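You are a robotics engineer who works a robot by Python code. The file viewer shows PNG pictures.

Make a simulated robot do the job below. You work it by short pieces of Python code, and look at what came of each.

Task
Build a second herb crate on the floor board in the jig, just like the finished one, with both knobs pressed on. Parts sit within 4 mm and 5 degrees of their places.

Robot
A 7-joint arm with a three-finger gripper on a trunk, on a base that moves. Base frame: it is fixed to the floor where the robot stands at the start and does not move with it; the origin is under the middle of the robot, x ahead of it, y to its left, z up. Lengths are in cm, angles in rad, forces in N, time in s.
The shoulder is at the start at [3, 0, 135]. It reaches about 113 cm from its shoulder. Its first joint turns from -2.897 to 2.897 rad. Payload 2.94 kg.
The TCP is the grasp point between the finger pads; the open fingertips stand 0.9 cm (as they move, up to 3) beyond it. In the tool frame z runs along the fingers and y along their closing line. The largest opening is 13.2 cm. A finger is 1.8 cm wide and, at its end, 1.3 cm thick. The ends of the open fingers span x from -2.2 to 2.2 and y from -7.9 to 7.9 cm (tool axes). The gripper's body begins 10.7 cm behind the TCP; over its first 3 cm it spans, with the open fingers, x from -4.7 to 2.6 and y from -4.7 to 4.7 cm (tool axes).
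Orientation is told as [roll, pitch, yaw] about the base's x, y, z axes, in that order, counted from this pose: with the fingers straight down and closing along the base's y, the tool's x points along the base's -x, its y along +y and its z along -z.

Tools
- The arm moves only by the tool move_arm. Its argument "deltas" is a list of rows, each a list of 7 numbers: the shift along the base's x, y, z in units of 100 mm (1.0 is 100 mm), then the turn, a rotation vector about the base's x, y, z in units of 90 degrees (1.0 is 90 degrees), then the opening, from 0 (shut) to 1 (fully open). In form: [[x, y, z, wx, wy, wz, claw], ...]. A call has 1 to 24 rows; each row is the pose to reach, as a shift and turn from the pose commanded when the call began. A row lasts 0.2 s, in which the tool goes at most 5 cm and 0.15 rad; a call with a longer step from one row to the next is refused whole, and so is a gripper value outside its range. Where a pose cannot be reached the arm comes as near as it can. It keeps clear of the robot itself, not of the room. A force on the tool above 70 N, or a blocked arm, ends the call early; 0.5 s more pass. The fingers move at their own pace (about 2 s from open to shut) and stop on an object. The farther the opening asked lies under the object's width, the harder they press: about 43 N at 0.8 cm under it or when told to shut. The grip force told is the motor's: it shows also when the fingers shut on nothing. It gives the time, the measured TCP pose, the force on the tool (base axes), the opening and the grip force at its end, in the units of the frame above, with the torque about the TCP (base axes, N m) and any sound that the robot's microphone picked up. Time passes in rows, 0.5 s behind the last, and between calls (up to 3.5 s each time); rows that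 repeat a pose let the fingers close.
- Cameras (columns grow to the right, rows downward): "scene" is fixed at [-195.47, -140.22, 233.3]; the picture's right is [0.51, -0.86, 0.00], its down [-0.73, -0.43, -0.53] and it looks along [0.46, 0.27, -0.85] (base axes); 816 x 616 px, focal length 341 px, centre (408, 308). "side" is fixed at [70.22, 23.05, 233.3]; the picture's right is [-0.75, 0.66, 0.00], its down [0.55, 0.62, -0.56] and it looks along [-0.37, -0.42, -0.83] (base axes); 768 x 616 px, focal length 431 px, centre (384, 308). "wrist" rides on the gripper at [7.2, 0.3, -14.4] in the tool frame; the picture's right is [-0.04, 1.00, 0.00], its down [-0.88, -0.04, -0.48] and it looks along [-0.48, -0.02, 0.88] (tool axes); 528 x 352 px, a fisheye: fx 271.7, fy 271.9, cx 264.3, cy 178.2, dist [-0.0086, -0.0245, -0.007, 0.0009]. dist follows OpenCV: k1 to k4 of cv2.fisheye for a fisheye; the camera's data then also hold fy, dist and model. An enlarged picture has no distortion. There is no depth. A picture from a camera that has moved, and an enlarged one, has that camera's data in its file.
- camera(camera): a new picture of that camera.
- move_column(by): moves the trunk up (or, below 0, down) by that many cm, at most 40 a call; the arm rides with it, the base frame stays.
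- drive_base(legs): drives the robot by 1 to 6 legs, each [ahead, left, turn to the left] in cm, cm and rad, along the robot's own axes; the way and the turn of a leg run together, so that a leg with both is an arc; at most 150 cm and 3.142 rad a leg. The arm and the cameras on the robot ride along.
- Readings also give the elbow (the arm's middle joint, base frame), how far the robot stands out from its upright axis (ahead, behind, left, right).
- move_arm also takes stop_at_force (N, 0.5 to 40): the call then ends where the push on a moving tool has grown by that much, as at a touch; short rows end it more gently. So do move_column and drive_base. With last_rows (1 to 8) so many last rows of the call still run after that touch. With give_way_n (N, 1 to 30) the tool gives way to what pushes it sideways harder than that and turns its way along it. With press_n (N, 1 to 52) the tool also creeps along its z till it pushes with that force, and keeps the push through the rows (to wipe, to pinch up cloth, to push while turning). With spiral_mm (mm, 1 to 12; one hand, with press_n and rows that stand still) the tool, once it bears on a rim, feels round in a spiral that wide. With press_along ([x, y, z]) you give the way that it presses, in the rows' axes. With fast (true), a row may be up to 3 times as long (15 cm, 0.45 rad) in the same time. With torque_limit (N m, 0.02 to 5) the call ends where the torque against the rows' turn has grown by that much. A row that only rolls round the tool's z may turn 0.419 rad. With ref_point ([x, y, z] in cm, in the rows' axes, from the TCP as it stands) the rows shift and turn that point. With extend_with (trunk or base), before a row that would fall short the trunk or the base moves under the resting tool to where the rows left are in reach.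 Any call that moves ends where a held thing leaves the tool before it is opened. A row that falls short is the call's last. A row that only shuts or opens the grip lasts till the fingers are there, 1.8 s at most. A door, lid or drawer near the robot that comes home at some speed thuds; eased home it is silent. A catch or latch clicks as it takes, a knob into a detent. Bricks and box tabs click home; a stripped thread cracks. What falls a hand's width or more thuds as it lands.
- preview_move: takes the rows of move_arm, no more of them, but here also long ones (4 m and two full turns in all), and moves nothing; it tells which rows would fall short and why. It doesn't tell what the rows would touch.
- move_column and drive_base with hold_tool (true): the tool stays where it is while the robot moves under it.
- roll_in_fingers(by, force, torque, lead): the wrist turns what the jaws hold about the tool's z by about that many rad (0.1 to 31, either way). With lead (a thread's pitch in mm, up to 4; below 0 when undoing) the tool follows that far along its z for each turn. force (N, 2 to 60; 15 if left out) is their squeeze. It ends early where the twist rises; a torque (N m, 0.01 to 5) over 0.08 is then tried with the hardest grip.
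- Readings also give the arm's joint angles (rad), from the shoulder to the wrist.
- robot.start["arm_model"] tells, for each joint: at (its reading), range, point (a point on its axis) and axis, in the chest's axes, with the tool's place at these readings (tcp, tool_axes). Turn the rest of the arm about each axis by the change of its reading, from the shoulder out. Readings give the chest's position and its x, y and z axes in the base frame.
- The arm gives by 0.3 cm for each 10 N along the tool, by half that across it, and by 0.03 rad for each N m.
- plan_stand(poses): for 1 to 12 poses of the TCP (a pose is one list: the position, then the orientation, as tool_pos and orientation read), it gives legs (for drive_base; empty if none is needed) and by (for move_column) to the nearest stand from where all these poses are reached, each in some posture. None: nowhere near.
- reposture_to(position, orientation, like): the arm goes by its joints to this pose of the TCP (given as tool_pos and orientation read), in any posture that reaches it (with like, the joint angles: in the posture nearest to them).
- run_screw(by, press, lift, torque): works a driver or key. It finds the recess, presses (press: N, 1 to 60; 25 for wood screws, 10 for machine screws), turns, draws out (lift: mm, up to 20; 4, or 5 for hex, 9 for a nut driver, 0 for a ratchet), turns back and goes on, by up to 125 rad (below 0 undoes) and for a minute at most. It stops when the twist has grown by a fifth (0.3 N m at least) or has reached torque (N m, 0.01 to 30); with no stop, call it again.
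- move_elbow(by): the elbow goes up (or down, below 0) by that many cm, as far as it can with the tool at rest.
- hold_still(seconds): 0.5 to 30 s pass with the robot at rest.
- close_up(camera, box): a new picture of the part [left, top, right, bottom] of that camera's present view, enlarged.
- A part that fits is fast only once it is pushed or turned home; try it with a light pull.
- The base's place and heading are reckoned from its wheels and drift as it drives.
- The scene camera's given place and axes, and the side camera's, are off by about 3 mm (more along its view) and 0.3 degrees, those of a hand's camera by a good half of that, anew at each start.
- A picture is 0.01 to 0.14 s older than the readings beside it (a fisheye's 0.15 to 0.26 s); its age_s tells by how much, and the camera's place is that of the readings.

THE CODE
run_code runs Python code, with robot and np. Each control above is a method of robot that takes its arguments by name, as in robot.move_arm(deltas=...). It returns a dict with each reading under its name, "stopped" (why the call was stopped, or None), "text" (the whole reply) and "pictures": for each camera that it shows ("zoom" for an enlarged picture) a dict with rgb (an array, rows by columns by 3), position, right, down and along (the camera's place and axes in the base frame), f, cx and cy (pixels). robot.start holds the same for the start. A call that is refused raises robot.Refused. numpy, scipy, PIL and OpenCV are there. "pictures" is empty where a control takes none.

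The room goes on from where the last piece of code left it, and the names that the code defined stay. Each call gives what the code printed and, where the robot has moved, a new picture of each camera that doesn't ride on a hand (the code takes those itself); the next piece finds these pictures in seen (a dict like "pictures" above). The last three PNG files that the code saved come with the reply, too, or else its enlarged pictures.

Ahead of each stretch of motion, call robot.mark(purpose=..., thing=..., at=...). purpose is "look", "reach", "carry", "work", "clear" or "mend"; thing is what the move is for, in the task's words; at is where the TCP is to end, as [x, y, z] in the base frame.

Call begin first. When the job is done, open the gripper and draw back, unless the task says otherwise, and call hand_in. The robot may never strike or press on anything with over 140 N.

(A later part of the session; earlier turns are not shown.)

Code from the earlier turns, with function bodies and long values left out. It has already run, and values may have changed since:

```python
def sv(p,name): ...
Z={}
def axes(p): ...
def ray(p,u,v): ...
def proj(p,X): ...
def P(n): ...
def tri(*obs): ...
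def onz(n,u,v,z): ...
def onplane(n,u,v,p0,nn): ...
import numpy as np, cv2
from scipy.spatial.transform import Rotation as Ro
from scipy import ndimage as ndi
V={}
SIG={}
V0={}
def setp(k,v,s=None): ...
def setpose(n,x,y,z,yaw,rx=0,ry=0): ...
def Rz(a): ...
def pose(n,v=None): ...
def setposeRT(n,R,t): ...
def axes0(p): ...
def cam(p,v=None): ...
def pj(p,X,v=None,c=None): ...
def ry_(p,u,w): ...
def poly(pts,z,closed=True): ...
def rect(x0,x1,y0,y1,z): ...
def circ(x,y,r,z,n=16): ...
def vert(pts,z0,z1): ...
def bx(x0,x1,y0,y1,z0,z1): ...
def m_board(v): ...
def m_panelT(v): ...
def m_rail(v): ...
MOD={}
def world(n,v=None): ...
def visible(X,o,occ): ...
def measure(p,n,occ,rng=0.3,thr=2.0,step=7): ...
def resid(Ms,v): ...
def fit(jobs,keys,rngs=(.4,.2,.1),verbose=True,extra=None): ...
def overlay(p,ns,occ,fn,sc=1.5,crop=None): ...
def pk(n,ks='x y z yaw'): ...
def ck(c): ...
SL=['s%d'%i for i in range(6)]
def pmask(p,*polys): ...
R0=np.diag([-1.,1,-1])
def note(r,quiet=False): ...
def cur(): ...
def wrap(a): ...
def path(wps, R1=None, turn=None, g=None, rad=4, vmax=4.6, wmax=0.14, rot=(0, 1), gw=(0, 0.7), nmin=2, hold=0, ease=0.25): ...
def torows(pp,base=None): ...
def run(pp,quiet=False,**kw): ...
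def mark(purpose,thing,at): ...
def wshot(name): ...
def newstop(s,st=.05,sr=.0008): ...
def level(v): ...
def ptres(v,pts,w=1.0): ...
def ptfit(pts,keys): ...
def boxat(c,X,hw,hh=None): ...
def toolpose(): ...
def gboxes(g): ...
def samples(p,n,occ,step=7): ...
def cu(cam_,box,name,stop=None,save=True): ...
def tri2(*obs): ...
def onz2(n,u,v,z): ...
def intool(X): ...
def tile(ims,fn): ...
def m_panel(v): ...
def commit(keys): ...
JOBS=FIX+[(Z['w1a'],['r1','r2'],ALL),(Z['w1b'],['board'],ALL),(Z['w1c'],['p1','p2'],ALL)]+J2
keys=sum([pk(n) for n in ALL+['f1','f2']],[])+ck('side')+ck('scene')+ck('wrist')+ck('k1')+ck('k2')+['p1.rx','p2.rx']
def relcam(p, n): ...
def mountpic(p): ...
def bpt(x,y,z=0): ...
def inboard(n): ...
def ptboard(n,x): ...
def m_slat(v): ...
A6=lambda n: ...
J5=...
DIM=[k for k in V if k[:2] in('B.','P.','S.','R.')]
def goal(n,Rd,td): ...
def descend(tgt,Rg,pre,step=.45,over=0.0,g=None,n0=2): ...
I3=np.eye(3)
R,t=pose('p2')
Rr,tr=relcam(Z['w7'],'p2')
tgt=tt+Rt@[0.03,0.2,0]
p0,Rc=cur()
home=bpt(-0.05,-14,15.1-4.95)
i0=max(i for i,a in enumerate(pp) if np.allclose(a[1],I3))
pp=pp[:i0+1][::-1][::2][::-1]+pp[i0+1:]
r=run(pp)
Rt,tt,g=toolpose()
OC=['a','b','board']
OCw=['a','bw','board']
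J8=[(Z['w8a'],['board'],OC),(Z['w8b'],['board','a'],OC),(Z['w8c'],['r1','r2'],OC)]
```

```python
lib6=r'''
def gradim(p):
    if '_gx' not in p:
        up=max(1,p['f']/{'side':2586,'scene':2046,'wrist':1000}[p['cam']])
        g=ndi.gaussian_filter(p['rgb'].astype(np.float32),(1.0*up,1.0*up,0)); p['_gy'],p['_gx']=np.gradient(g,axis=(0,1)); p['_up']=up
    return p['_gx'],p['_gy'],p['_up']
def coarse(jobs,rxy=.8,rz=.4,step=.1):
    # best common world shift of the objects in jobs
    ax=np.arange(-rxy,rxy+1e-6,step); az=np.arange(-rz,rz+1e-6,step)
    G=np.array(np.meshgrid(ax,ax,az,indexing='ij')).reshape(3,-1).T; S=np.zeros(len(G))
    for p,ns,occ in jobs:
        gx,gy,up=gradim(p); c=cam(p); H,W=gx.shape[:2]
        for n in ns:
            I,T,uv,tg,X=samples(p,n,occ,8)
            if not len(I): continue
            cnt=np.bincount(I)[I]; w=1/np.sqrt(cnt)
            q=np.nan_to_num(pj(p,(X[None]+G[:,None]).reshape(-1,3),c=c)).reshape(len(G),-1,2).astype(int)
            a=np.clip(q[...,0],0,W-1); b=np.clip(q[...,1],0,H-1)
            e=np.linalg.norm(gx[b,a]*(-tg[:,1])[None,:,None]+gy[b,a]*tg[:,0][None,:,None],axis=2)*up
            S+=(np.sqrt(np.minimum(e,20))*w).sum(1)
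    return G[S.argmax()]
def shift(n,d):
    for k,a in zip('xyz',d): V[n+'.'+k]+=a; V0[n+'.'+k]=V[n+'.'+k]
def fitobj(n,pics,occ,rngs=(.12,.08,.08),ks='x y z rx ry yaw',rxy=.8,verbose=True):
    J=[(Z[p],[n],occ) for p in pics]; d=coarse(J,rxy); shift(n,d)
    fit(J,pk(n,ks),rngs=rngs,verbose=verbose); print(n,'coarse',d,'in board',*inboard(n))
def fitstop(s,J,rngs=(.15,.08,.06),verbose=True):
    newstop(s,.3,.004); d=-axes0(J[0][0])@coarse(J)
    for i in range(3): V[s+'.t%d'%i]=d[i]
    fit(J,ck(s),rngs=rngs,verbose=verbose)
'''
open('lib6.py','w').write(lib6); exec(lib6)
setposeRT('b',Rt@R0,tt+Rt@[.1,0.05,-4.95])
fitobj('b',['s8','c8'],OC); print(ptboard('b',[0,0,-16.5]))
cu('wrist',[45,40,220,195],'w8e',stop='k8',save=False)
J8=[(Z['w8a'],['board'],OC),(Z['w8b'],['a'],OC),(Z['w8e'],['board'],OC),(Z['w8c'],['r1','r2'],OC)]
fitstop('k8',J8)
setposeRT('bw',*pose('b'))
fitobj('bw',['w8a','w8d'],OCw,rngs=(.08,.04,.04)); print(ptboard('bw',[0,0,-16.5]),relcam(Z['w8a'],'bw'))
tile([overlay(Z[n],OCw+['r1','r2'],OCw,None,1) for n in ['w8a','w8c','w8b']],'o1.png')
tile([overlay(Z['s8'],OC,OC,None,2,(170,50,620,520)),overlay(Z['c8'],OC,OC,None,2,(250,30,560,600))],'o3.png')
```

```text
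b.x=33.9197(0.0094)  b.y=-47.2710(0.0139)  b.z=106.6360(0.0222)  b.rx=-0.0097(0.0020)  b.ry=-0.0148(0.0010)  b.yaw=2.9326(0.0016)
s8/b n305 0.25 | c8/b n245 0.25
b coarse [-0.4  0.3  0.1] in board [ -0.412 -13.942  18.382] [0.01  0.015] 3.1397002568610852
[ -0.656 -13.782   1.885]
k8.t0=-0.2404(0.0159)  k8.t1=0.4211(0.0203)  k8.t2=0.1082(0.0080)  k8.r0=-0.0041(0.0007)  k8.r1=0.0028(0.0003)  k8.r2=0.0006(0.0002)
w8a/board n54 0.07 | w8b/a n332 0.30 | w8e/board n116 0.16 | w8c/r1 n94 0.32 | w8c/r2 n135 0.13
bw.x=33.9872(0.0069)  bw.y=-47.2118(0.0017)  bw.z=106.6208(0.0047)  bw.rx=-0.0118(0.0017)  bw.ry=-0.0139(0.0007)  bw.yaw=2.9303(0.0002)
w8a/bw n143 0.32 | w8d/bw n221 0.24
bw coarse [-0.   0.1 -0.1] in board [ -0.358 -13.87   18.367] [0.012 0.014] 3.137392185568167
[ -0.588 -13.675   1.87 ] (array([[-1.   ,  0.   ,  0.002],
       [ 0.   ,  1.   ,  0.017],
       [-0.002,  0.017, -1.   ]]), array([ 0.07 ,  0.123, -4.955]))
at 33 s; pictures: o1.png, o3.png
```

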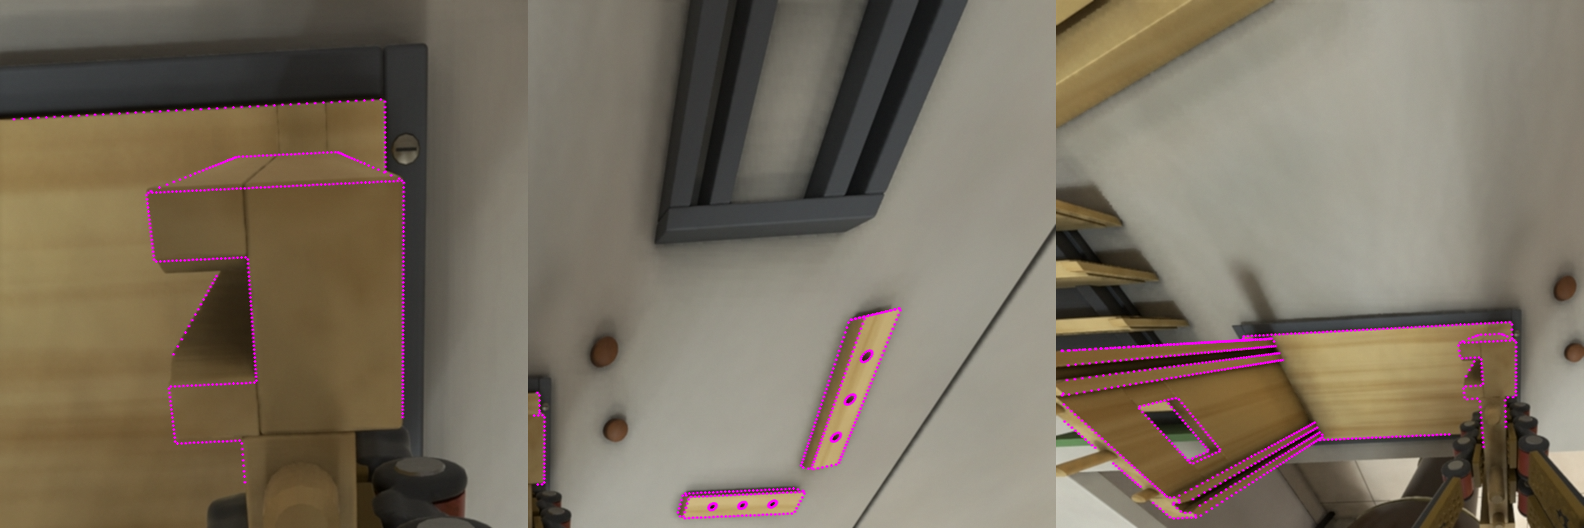

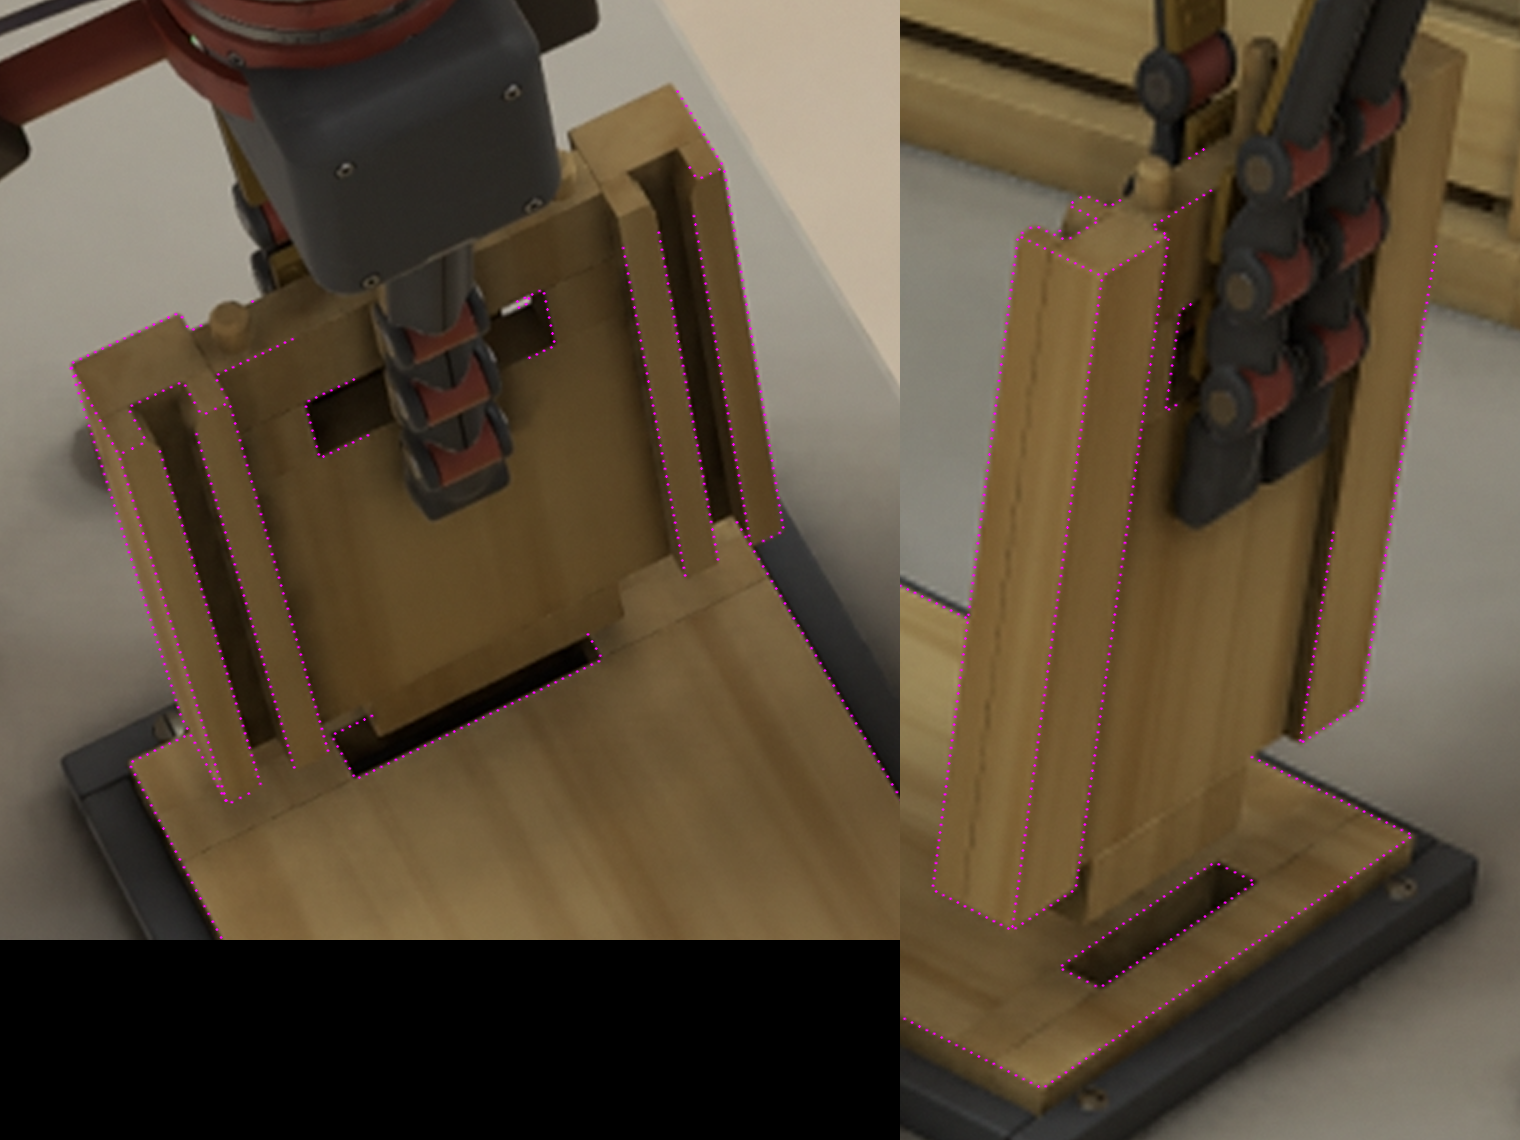

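```python
for k in ck('k8'): SIG[k]=.07 if '.t' in k else .0015
J5=[j for j in J5 if j[0]['name'] not in('s5','c5')]
JOBS3=JOBS+J5+J8+[(Z['s8'],['b','board'],OC),(Z['c8'],['b','board'],OC),(Z['s7'],['a','board'],['a']),(Z['c7'],['a'],['a'])]
keys3=keys+ck('k3')+ck('k5')+ck('k8')+A6('a')+A6('aw')+A6('b')
Ms=fit(JOBS3,keys3+DIM,rngs=(.1,.07),extra=level,verbose=False); commit(keys3)
print({k:round(V[k],4) for k in pk('board')+ck('wrist')+ck('k8')+ck('k5')+DIM})
print(inboard('a'),inboard('b'),ptboard('b',[0,0,-16.5]))
Rb,tb=pose('board')
tgt,Rg=goal('b',Rb@Rz(np.pi),bpt(0,-14.02,15.1)); print(tgt-cur()[0],Ro.from_matrix(Rg).as_euler('xyz'),intool(pose('b')[1]))
```

```text
{'board.x': 37.3946, 'board.y': -33.8631, 'board.z': 88.1595, 'board.yaw': -0.2074, 'wrist.t0': -0.0354, 'wrist.t1': 0.0828, 'wrist.t2': 0.1926, 'wrist.r0': 0.0016, 'wrist.r1': 0.0016, 'wrist.r2': 0.0001, 'k8.t0': -0.014, 'k8.t1': 0.0624, 'k8.t2': -0.0711, 'k8.r0': -0.0019, 'k8.r1': 0.0017, 'k8.r2': 0.0002, 'k5.t0': 0.0199, 'k5.t1': 0.0043, 'k5.t2': -0.0192, 'k5.r0': 0.0014, 'k5.r1': -0.0007, 'k5.r2': 0.0007, 'B.w': 7.2037, 'B.l': 16.201, 'B.mw': 3.0227, 'B.mt': 0.6219, 'B.my': 14.0017, 'P.w': 6.6941, 'P.wi': 4.3007, 'P.d': 1.299, 'P.t': 0.6026, 'P.h': 15.0626, 'P.g0': 5.1057, 'P.g1': 5.8928, 'P.gd': 0.3994, 'P.sw': 2.6884, 'P.s0': 2.4538, 'P.s1': 4.6759, 'P.tw': 2.9, 'P.th': 1.4, 'S.l': 13.4351, 'S.lb': 12.5703, 'S.t': 0.5982, 'S.tt': 0.3295, 'S.h': 3.6636, 'S.lug': 0.614, 'S.lo': 0.6197, 'R.l': 6.7986, 'R.w': 1.3995, 'R.h': 1.1967, 'R.hx': 3.5999, 'R.hr': 0.4384, 'P.do': 1.0942, 'P.gc': 0.1956, 'P.ch': 0.4001, 'S.li': 11.9189}
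(array([ 0.065, 13.954, 15.1  ]), array([-0.001,  0.001]), np.float64(-0.001144492014860327)) (array([ -0.427, -13.943,  18.383]), array([0.01 , 0.015]), np.float64(3.138330563759085)) [ -0.667 -13.782   1.885]
[ 0.462 -0.225 -3.281] [0.013 0.006 2.933] [-0.123  0.051 -4.901]
at 33 s; pictures: none, as the robot has not moved
```

```python
mark('carry','second end panel',tgt)
r=run(descend(tgt,Rg,2.5,step=.35,over=.1,n0=3),stop_at_force=10); print(tgt)
cu('side',boxat('side',bpt(0,-14,8),45),'s9',save=False);
cu('scene',boxat('scene',bpt(0,-14,9),25),'c9',save=False);
Rt,tt,g=toolpose(); setposeRT('b',Rb@Rz(np.pi),tt+Rt@[-.12,0.05,-4.9])
fitobj('b',['s9','c9'],OC)
tile([overlay(Z['s9'],OC,OC,None,2,(170,50,620,520)),overlay(Z['c9'],OC,OC,None,2,(250,90,560,600))],'o3.png')
```

```text
t 36.1 pos [34.79, -47.61, 98.3] ori [0.007, -0.001, 2.932] F [-2.5, 1.3, -0.8] T [-0.03, 0.12, 0.02] grip 1.21 43.0 stop: stopped in row 11: the force on the tool changed by as much as was asked; the commanded pose now lies on the row's line, as far along as the tool got
    ["joints allow a turn about the tool's z of: [0.175, -5.585]", "stopped in row 11: the force on the tool changed by as much as was asked; the commanded pose now lies on the row's line, as far along as the tool got"]
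[ 34.652 -47.625  98.359]
b.x=34.6402(0.0097)  b.y=-47.6985(0.0146)  b.z=103.2928(0.0265)  b.rx=-0.0042(0.0020)  b.ry=-0.0039(0.0010)  b.yaw=2.9316(0.0017)
s9/b n278 0.13 | c9/b n234 0.31
b coarse [-0.  -0.   0.2] in board [  0.153 -14.106  15.133] [0.004 0.004] 3.138959036828322
at 36 s; pictures: scene, side, o3.png
```

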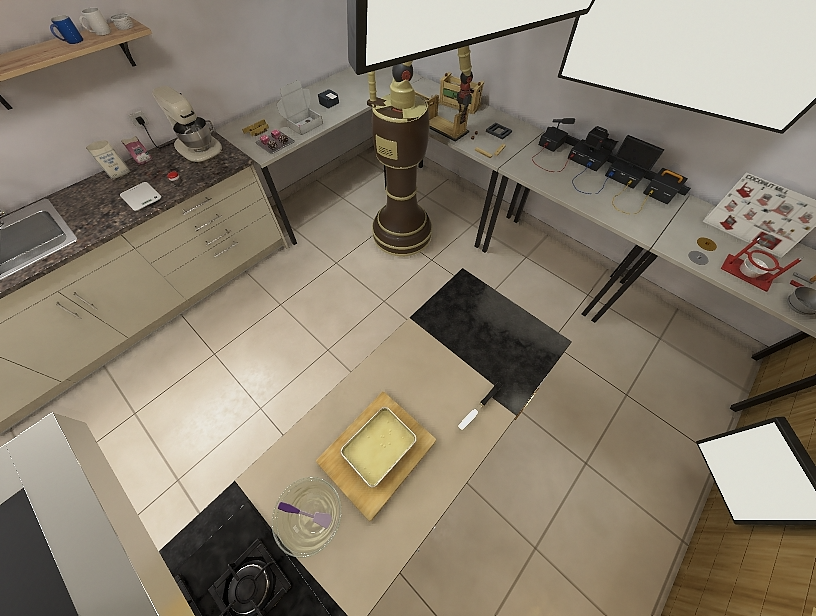

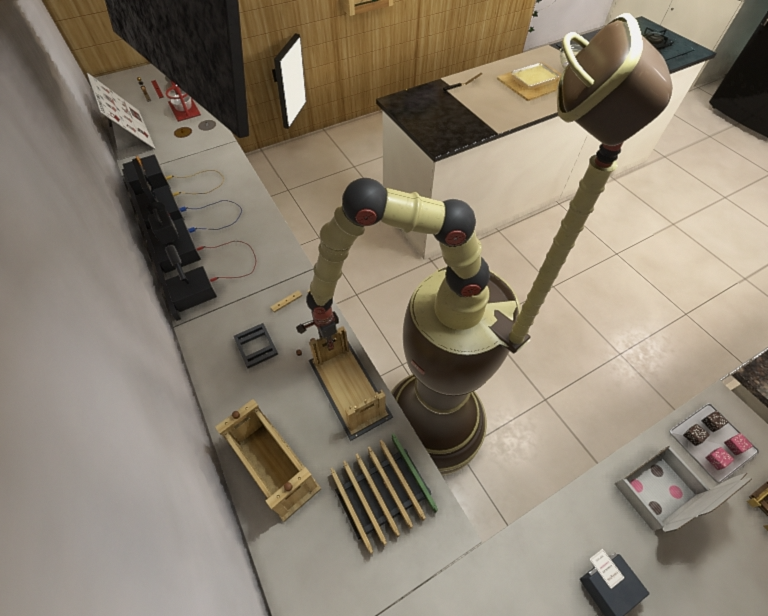

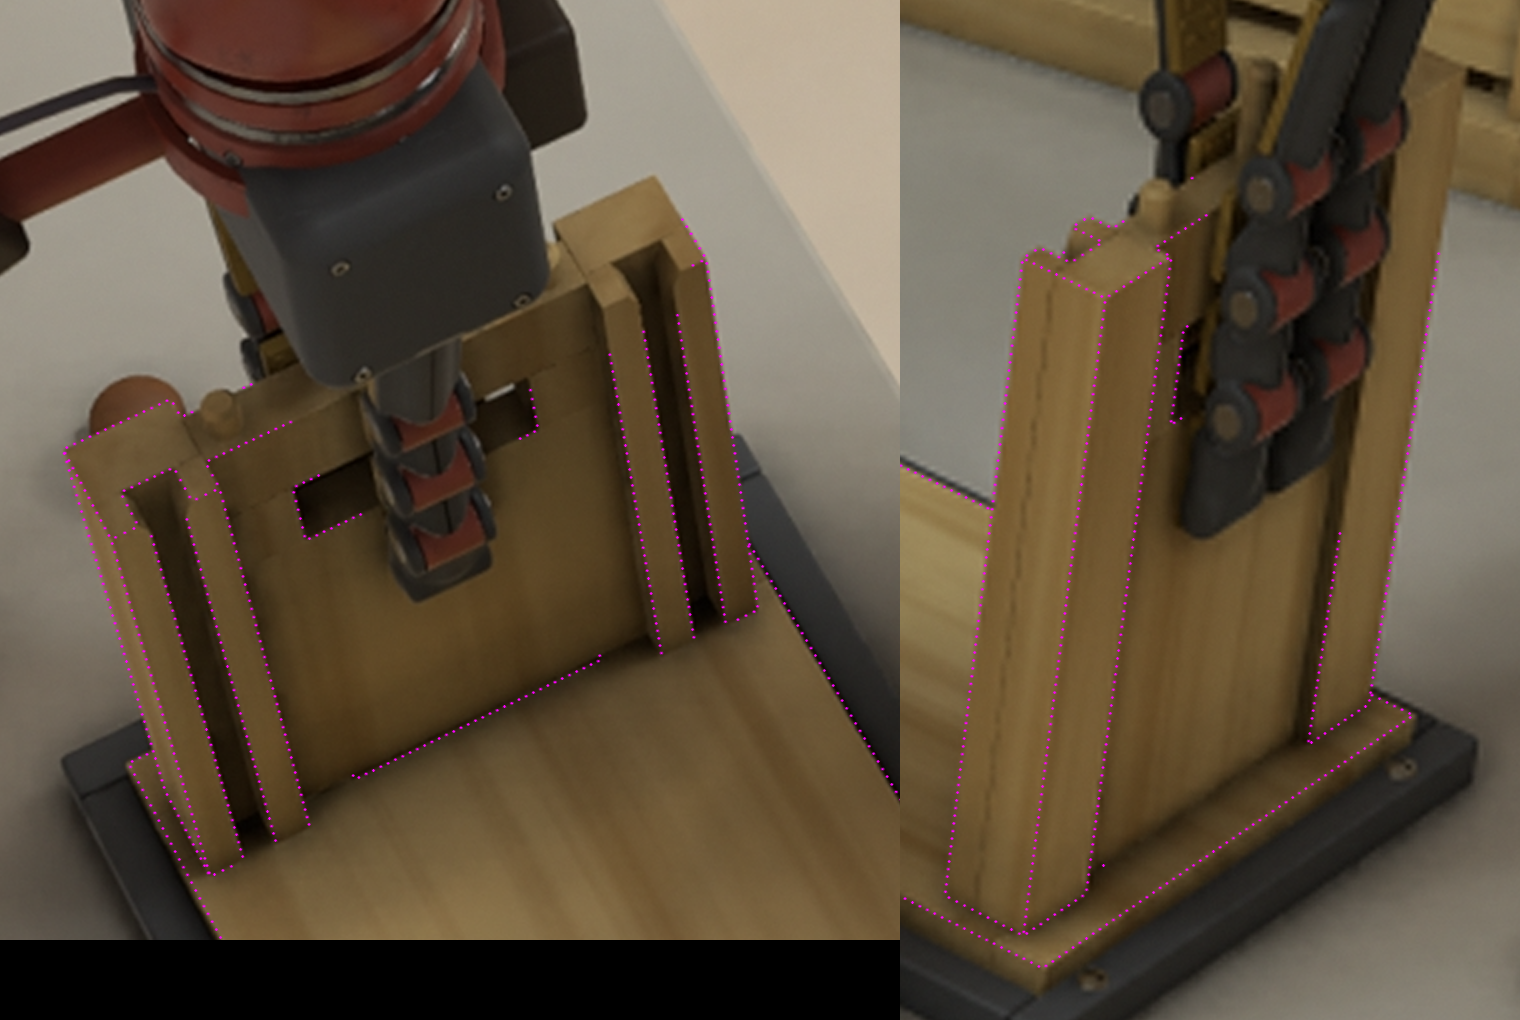

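```python
mark('work','second end panel',cur()[0])
r=note(robot.move_arm(deltas=[[-.005,.007,0,0,0,0,0]]*4,press_n=15))
p0,Rc=cur()
mark('clear','second end panel',p0+[0,0,12])
r=run([(np.array([0,0,.35]),I3,0.1),(np.array([0,0,.35]),I3,0.25)])
p0,Rc=cur()
R,t=pose('s5'); tgt=t+[0,0,-.5]
mark('reach','slat',tgt)
pp=path([p0+[0,0,14],t+[-7,-12,20],t+[0,0,11],t+[0,0,4]],Rz(V['s5.yaw']-np.pi/2),turn=np.pi/2,g=.22,gw=(.3,.7),rad=4.5,rot=(.17,.88),ease=.2,wmax=.148,hold=1); print(len(pp))
r=run(pp); print(t+[0,0,4])
wshot('w10')
cu('side',boxat('side',bpt(0,0,8),64),'s10',save=False);
cu('scene',boxat('scene',bpt(0,0,8),34),'c10',save=False);
def trunkmask(p):
    q=Z['c5']; pl=np.array([(-900,-900),(170,-900),(170,105),(290,155),(355,240),(385,420),(392,1500),(-900,1500)],float)
    pmask(p,((pl-[q['cx'],q['cy']])/q['f']*p['f']+[p['cx'],p['cy']]))
trunkmask(Z['c10'])
fit([(Z['s10'],['a','b','board'],OC),(Z['c10'],['a','b','board'],OC)],A6('a')+A6('b')+pk('board','x y yaw'),rngs=(.2,.1,.1)); print(inboard('a'),inboard('b'))
tile([overlay(Z['s10'],OC,OC,None,1.2),overlay(Z['c10'],OC,OC,None,1.2,(150,0,700,616))],'o3.png')
```

```text
t 37.0 pos [34.76, -47.58, 98.27] ori [0.01, 0.003, 2.933] F [-5.6, 0.3, 14.3] T [-0.06, 0.08, 0.03] grip 1.21 42.7 stop: None
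    ['mean force: [-4.09, 0.73, 13.64]', "joints allow a turn about the tool's z of: [0.175, -5.585]"]
t 38.2 pos [34.77, -47.57, 98.24] ori [0.01, 0.003, 2.933] F [-0.8, -0.3, 0.4] T [0.01, -0.03, -0.03] grip 3.3 0.1 stop: None
    ["joints allow a turn about the tool's z of: [0.175, -5.585]"]
21
t 43.2 pos [62.73, -1.24, 94.54] ori [0.0, -0.002, -1.78] F [0.2, 0.0, -0.5] T [-0.03, -0.02, -0.02] grip 3.0 0.1 stop: None
    ["joints allow a turn about the tool's z of: [0.873, -5.061]"]
[62.613 -1.374 94.935]
a.x=40.3330(0.0139)  a.y=-20.2344(0.0171)  a.z=103.2595(0.0220)  a.rx=-0.0023(0.0029)  a.ry=0.0005(0.0025)  a.yaw=-0.2055(0.0032)  b.x=34.5835(0.0095)  b.y=-47.6374(0.0093)  b.z=103.2399(0.0138)  b.rx=0.0014(0.0018)  b.ry=-0.0004(0.0011)  b.yaw=2.9307(0.0016)  board.x=37.4290(0.0072)  board.y=-33.9012(0.0177)  board.yaw=-0.2067(0.0008)
s10/a n85 0.42 | s10/b n264 0.17 | s10/board n131 0.08 | c10/a n238 0.19 | c10/b n264 0.28 | c10/board n100 0.25
(array([ 0.037, 13.972, 15.1  ]), array([-0.002,  0.   ]), np.float64(0.0012101152010790823)) (array([  0.034, -14.028,  15.08 ]), array([-0.001,  0.   ]), np.float64(3.137403904614885))
at 43 s; pictures: scene, side, w10.png, o3.png
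```

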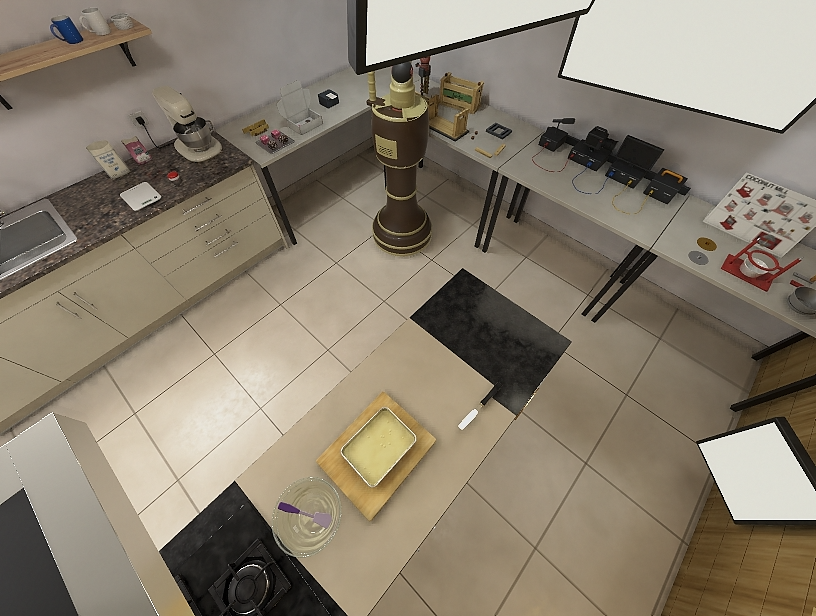

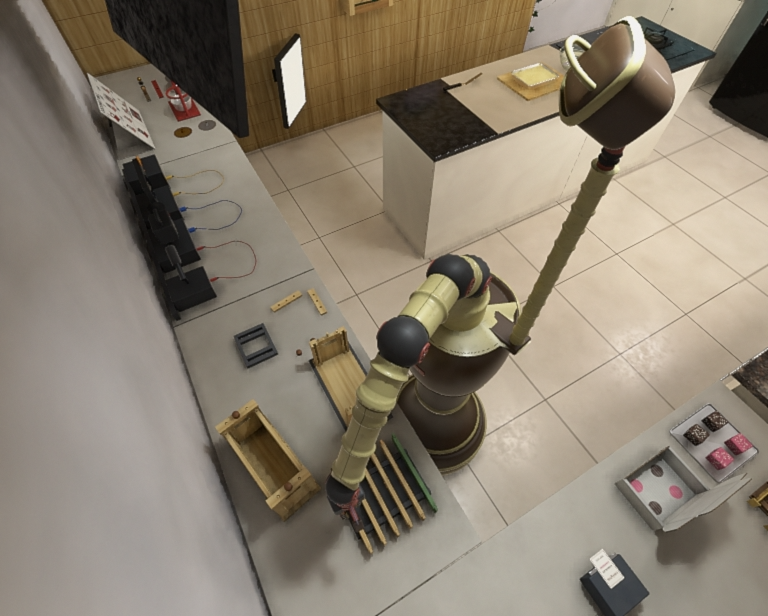

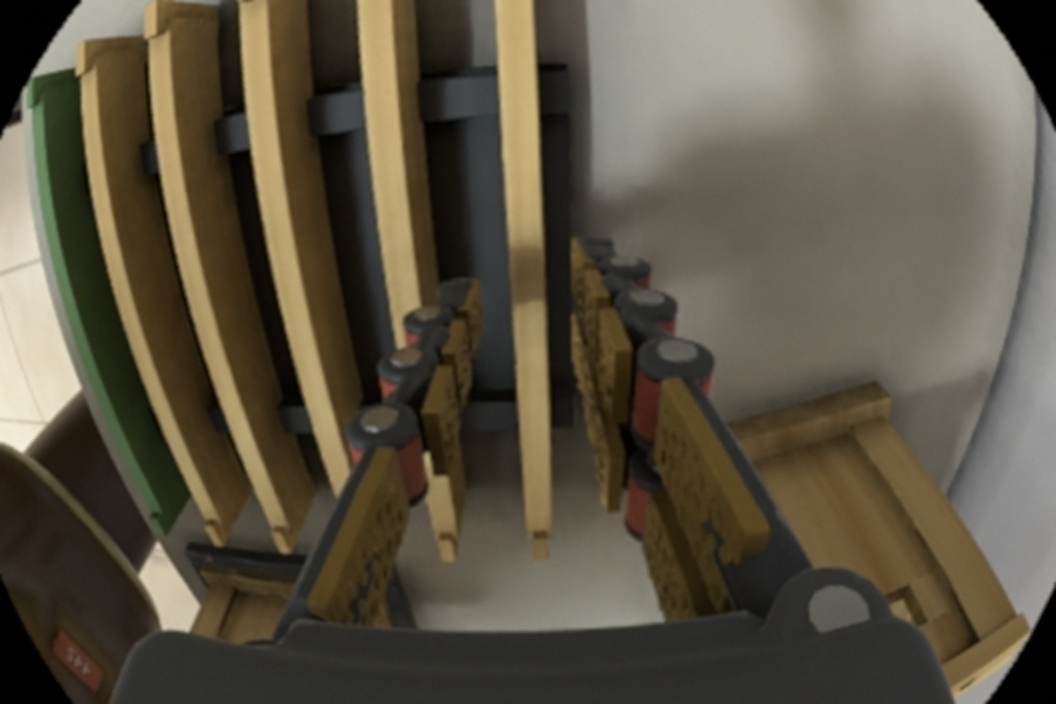

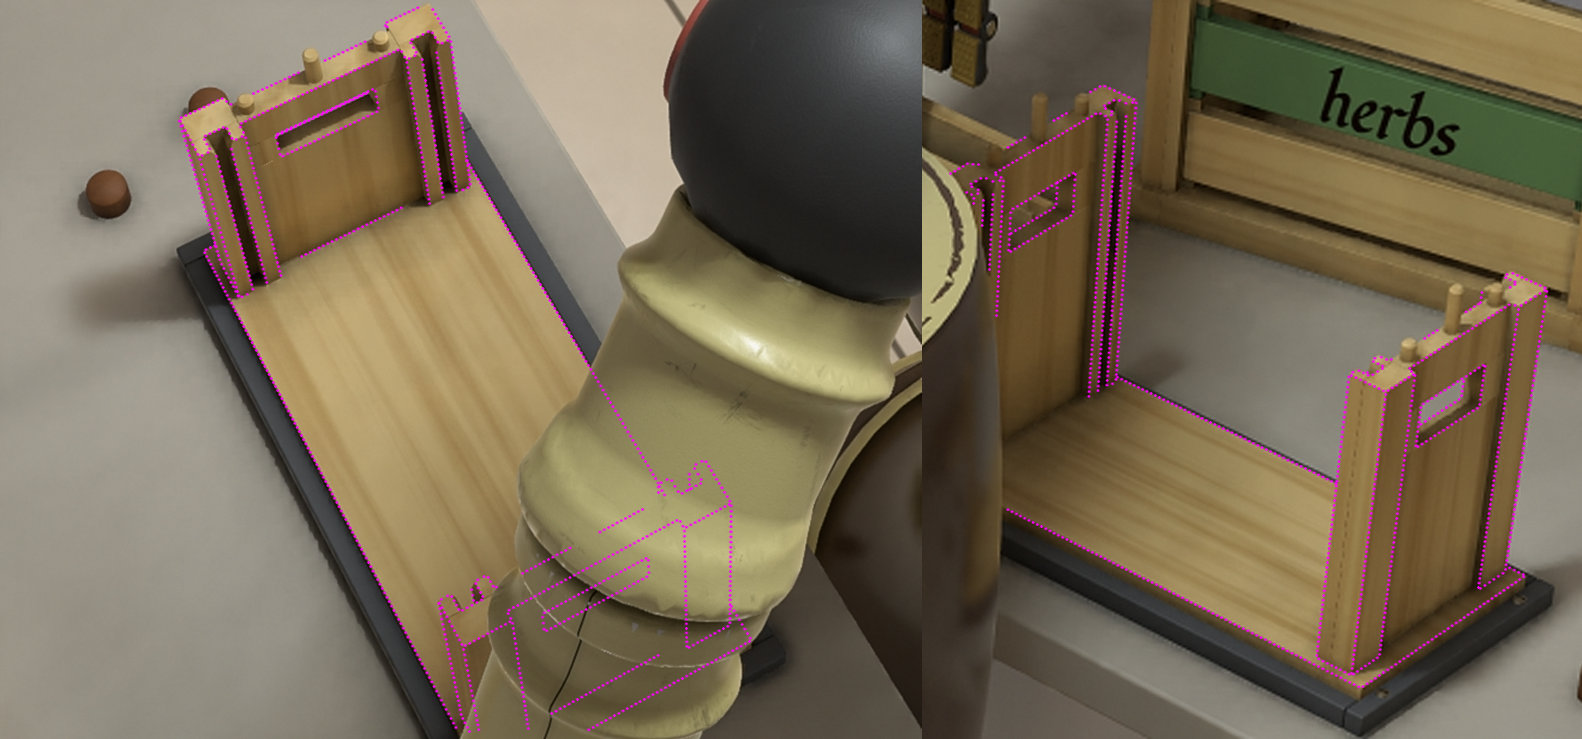

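```python
commit(A6('a')+A6('b')+pk('board'))
cu('wrist',[165,0,300,140],'w10a',stop='k10',save=False)
cu('wrist',[200,170,310,290],'w10b',stop='k10',save=False)
cu('wrist',[30,0,170,110],'w10c',stop='k10',save=False)
cu('wrist',[60,170,180,290],'w10d',stop='k10',save=False)
J10=[(Z[n],SL,SL) for n in ['w10a','w10b','w10c','w10d']]
fitstop('k10',J10)
Rr,tr=relcam(Z['w10a'],'s5'); print(tr,Ro.from_matrix(Rz(-np.pi/2)@R0@Rr).as_rotvec(),intool(pose('s5')[1]))
tile([overlay(Z[n],SL,SL,None,1) for n in ['w10a','w10b','w10c']],'o1.png')
```

```text
k10.t0=-0.0950(0.0098)  k10.t1=0.0551(0.0139)  k10.t2=-0.0249(0.0097)  k10.r0=0.0004(0.0004)  k10.r1=-0.0025(0.0005)  k10.r2=0.0006(0.0003)
w10a/s3 n61 0.52 | w10a/s4 n172 0.82 | w10a/s5 n117 0.13 | w10b/s5 n110 0.10 | w10c/s0 n82 0.11 | w10c/s1 n103 0.39 | w10c/s2 n93 0.25 | w10c/s3 n88 0.30 | w10c/s4 n52 0.30 | w10d/s0 n84 0.28 | w10d/s1 n204 0.68 | w10d/s2 n140 0.53 | w10d/s3 n60 0.35
[-0.207 -0.022  3.652] [-0.    -0.002  0.003] [-0.148 -0.086  3.605]
at 43 s; pictures: o1.png
```

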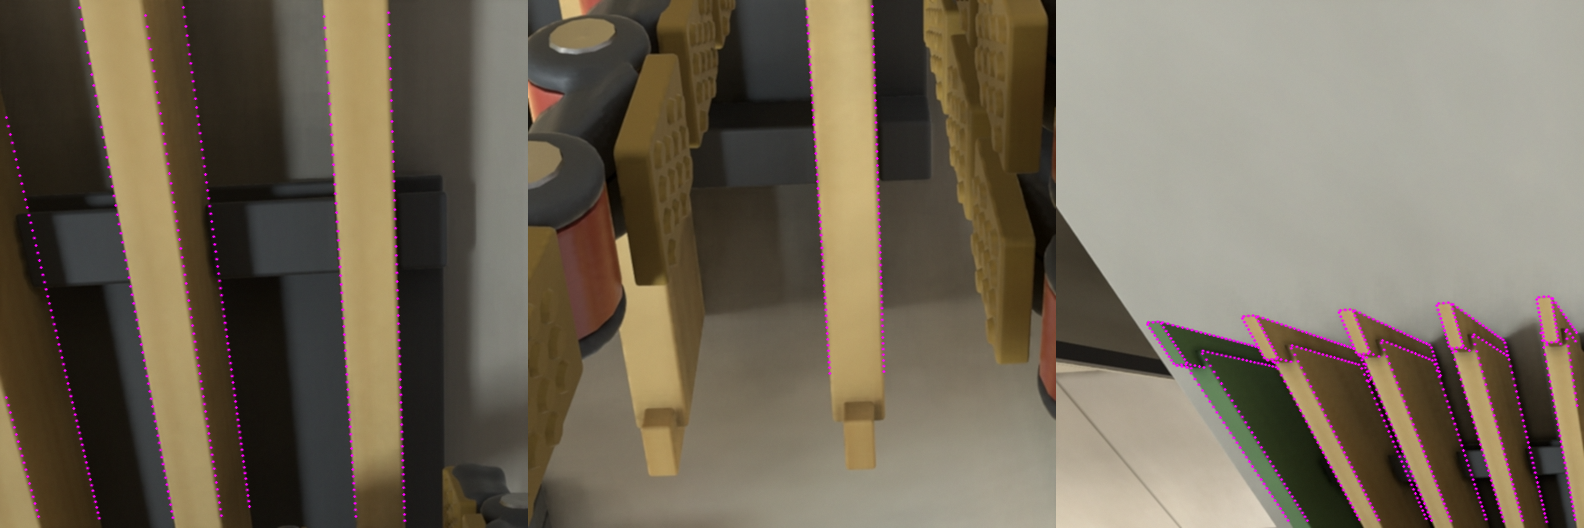

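```python
def groove(side):
    Ra,ta=pose('a'); Rb_,tb_=pose('b')
    A=Ra@[side*5.5,-.4,0]+ta; B=Rb_@[-side*5.5,-.4,0]+tb_; d=A-B
    return (A+B)/2,np.arctan2(-d[0],d[1]),np.linalg.norm(d)
print(groove(1),groove(-1))
Rt,tt,g=toolpose()
tgt=tt+Rt@[-.18,-.04,4.12]
pp=path([tgt],None,vmax=2); pp+=[(pp[-1][0],pp[-1][1],0.0)]
r=run(pp); print(tgt)
assert 1.0<r['grip_width']<1.4 and r['finger_force']>30
REL=intool(pose('s5')[1]); print(REL)
def carry_slat(n,side,lvl):
    p0,Rc=cur(); G,yaw,_=groove(side); Rg=Rz(yaw-np.pi/2)
    hov=G+[0,0,4.28+.8]-Rg@R0@REL
    mark('carry','green slat' if n=='s0' else 'slat',hov-[0,0,.8+15.1-4.9*lvl])
    ey=Rz(yaw)@[0,1,0]; up=np.array([*p0[:2],112.5])-3*ey+Rz(yaw)@[1,0,0]*((hov-p0)@Rz(yaw)@[1,0,0])*.35
    pp=path([p0+[0,0,6],up,np.array([*hov[:2],112.0]),hov],Rg,rad=4.5,rot=(.2,.8),vmax=4.4,ease=.3,hold=2); print(len(pp))
    r=run(pp); print(hov)
carry_slat('s5',1,0)
wshot('w11')
cu('side',boxat('side',bpt(3,0,14),58),'s11');
cu('scene',boxat('scene',bpt(3,0,14),28),'c11'); trunkmask(Z['c11'])
```

```text
(array([ 42.841, -35.073, 103.248]), np.float64(-0.20677127007023166), np.float64(27.22929885543558)) (array([ 32.078, -32.799, 103.252]), np.float64(-0.2067681642325681), np.float64(27.169915801416476))
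t 45.2 pos [62.43, -1.42, 90.53] ori [0.004, 0.003, -1.78] F [3.0, -0.9, 0.4] T [0.04, -0.12, 0.06] grip 1.21 34.2 stop: None
    ["joints allow a turn about the tool's z of: [0.873, -5.061]"]
[62.652 -1.416 90.42 ]
[ 0.085  0.171 -0.404]
20
t 50.5 pos [42.65, -35.07, 107.99] ori [-0.004, 0.002, -1.78] F [0.1, -1.0, -0.9] T [-0.03, 0.01, 0.01] grip 1.21 42.8 stop: None
    ['mean force: [-0.24, 0.12, -0.47]', "joints allow a turn about the tool's z of: [1.571, -4.363]"]
[ 42.655 -35.121 107.924]
at 50 s; pictures: scene, side, w11.png, s11.png, c11.png
```

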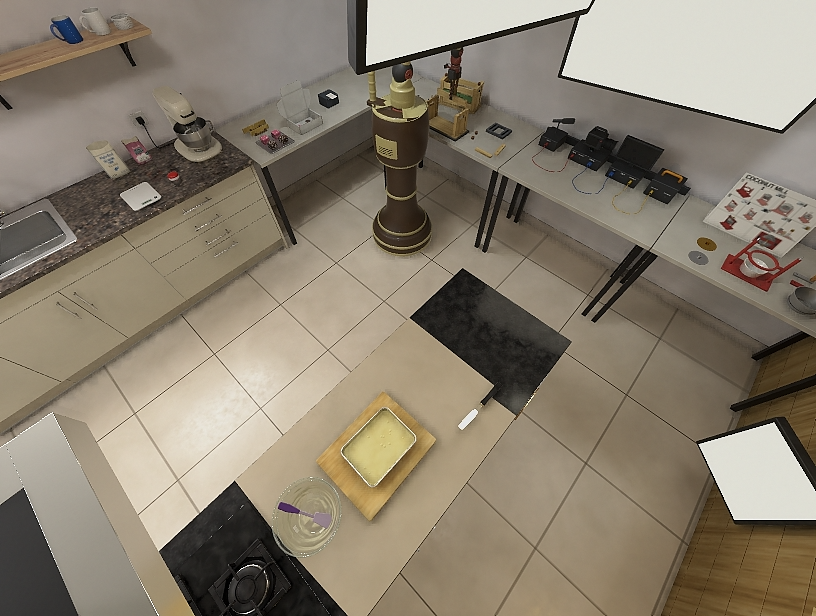

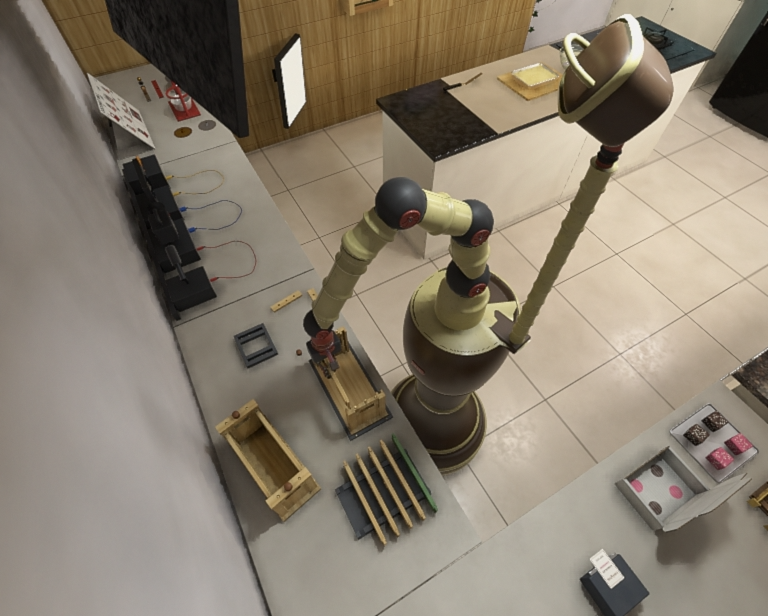

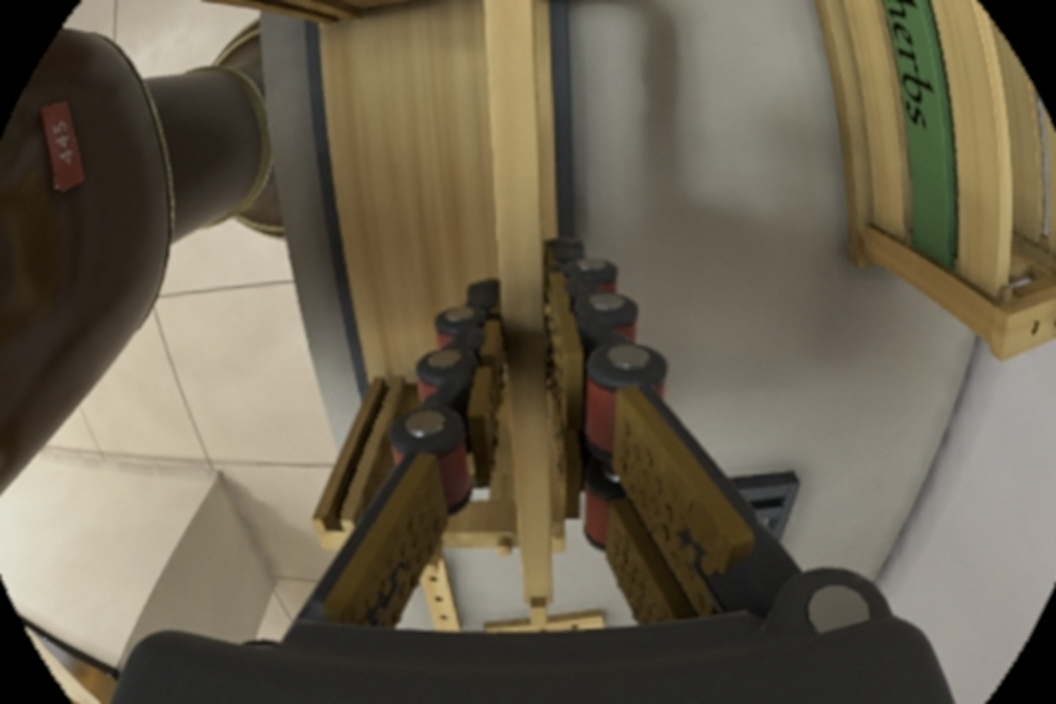

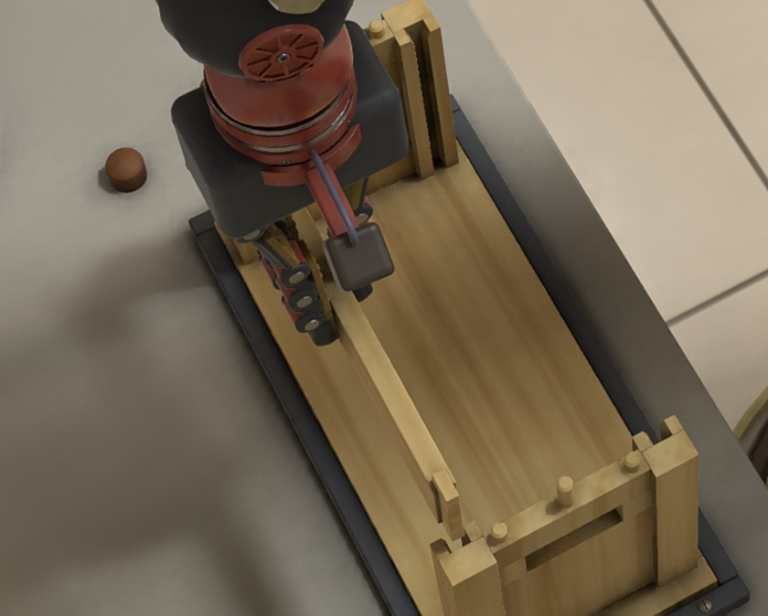

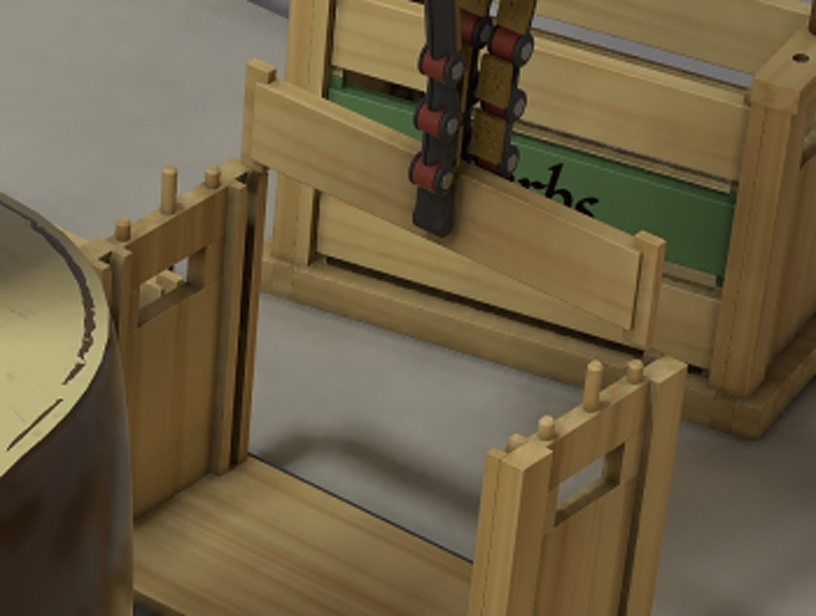

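```python
MOD['h']=MOD['hw']=m_slat
def fishmask(p,polys):
    # polygons given in the 2x fisheye picture
    K=np.array([[271.7,0,264.3],[0,271.9,178.2],[0,0,1.]]); D=np.array([-0.0086,-0.0245,-0.007,0.0009]); out=[]
    for q in polys:
        q=np.array(q,float)/2; q=np.concatenate([np.linspace(q[i],q[(i+1)%len(q)],8,endpoint=False) for i in range(len(q))])
        out.append(cv2.fisheye.undistortPoints(q[None],K,D)[0]*p['f']+[p['cx'],p['cy']])
    pmask(p,*out); p['tool0']=p.pop('tool')
M12=[[(465,275),(503,275),(511,400),(497,487),(470,487),(465,515),(447,520),(445,560),(398,632),(280,625),(390,460),(388,410),(415,350),(433,305)],
     [(542,235),(587,235),(622,262),(642,305),(672,360),(680,420),(810,580),(720,622),(640,630),(605,555),(582,545),(580,522),(560,522),(546,440)],
     [(200,615),(300,614),(530,624),(760,608),(900,600),(900,760),(200,760)]]
NS=[11]
def ends(n,side):
    R,t=pose(n); G,yaw,L=groove(side); zb=-V['S.h']-V['S.lo']
    return [((R@[0,s*V['S.l'],zb]+t-G)@Rz(yaw)).round(3).tolist() for s in (1,-1)]
def look_slat(side,show=True,wr=True):
    NS[0]+=1; k=str(NS[0]); st='k'+k
    s=cu('side',boxat('side',bpt(side*3,0,14),58),'s'+k,save=False)
    c=cu('scene',boxat('scene',bpt(side*3,0,13),28),'c'+k,save=False); trunkmask(c)
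    Rt,tt,g=toolpose(); setposeRT('h',Rt@R0@Rz(np.pi/2),tt+Rt@(REL*[1,0,1]))
    oc=['a','b','board','h']+DONE
    fitobj('h',['s'+k,'c'+k],oc,rxy=.4,verbose=False); print('  fixed ends',ends('h',side))
    ims=[]
    if wr:
        w1=cu('wrist',[150,0,300,125],'w%sa'%k,stop=st,save=False); w2=cu('wrist',[150,180,300,320],'w%sb'%k,stop=st,save=False); w3=cu('wrist',[235,245,305,320],'w%sc'%k,stop=st,save=False)
        for w in (w1,w2,w3): fishmask(w,M12)
        fitstop(st,[(w1,['board','a'],oc),(w2,['b','board'],oc)],verbose=False)
        setposeRT('hw',*pose('h')); SIG['hw.ry']=.002; ocw=['a','b','board','hw']+DONE
        fitobj('hw',[w1['name'],w3['name']],ocw,rxy=.3,rngs=(.1,.06,.05),verbose=False); print('  wrist ends',ends('hw',side))
        Rr,tr=relcam(w1,'hw'); print('  in tool',tr,Ro.from_matrix(Rz(-np.pi/2)@R0@Rr).as_rotvec(),'stop',np.round([V[q] for q in ck(st)],3))
        if show: tile([overlay(w,ocw,ocw,None,1) for w in (w1,w2,w3)],'o1.png')
    if show: tile([overlay(s,oc,oc,None,1.3,(150,0,768,616)),overlay(c,oc,oc,None,1.3,(60,0,760,616))],'o2.png')
DONE=[]
look_slat(1)
```

```text
h coarse [ 0.1 -0.  -0.1] in board [ 5.396 -0.006 20.234] [-0.006 -0.018] -0.0041170536854202725
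  fixed ends [[-0.01, 13.441, 0.788], [-0.12, -13.429, 0.938]]
hw coarse [ 0.   0.1 -0. ] in board [ 5.375  0.029 20.248] [-0.003 -0.015] -0.003203510752060394
  wrist ends [[-0.054, 13.487, 0.836], [-0.139, -13.383, 0.918]]
  in tool [ 0.209 -0.11  -0.43 ] [-0.006 -0.017  0.   ] stop [-0.128  0.225  0.094 -0.001 -0.     0.002]
at 50 s; pictures: o1.png, o2.png
```

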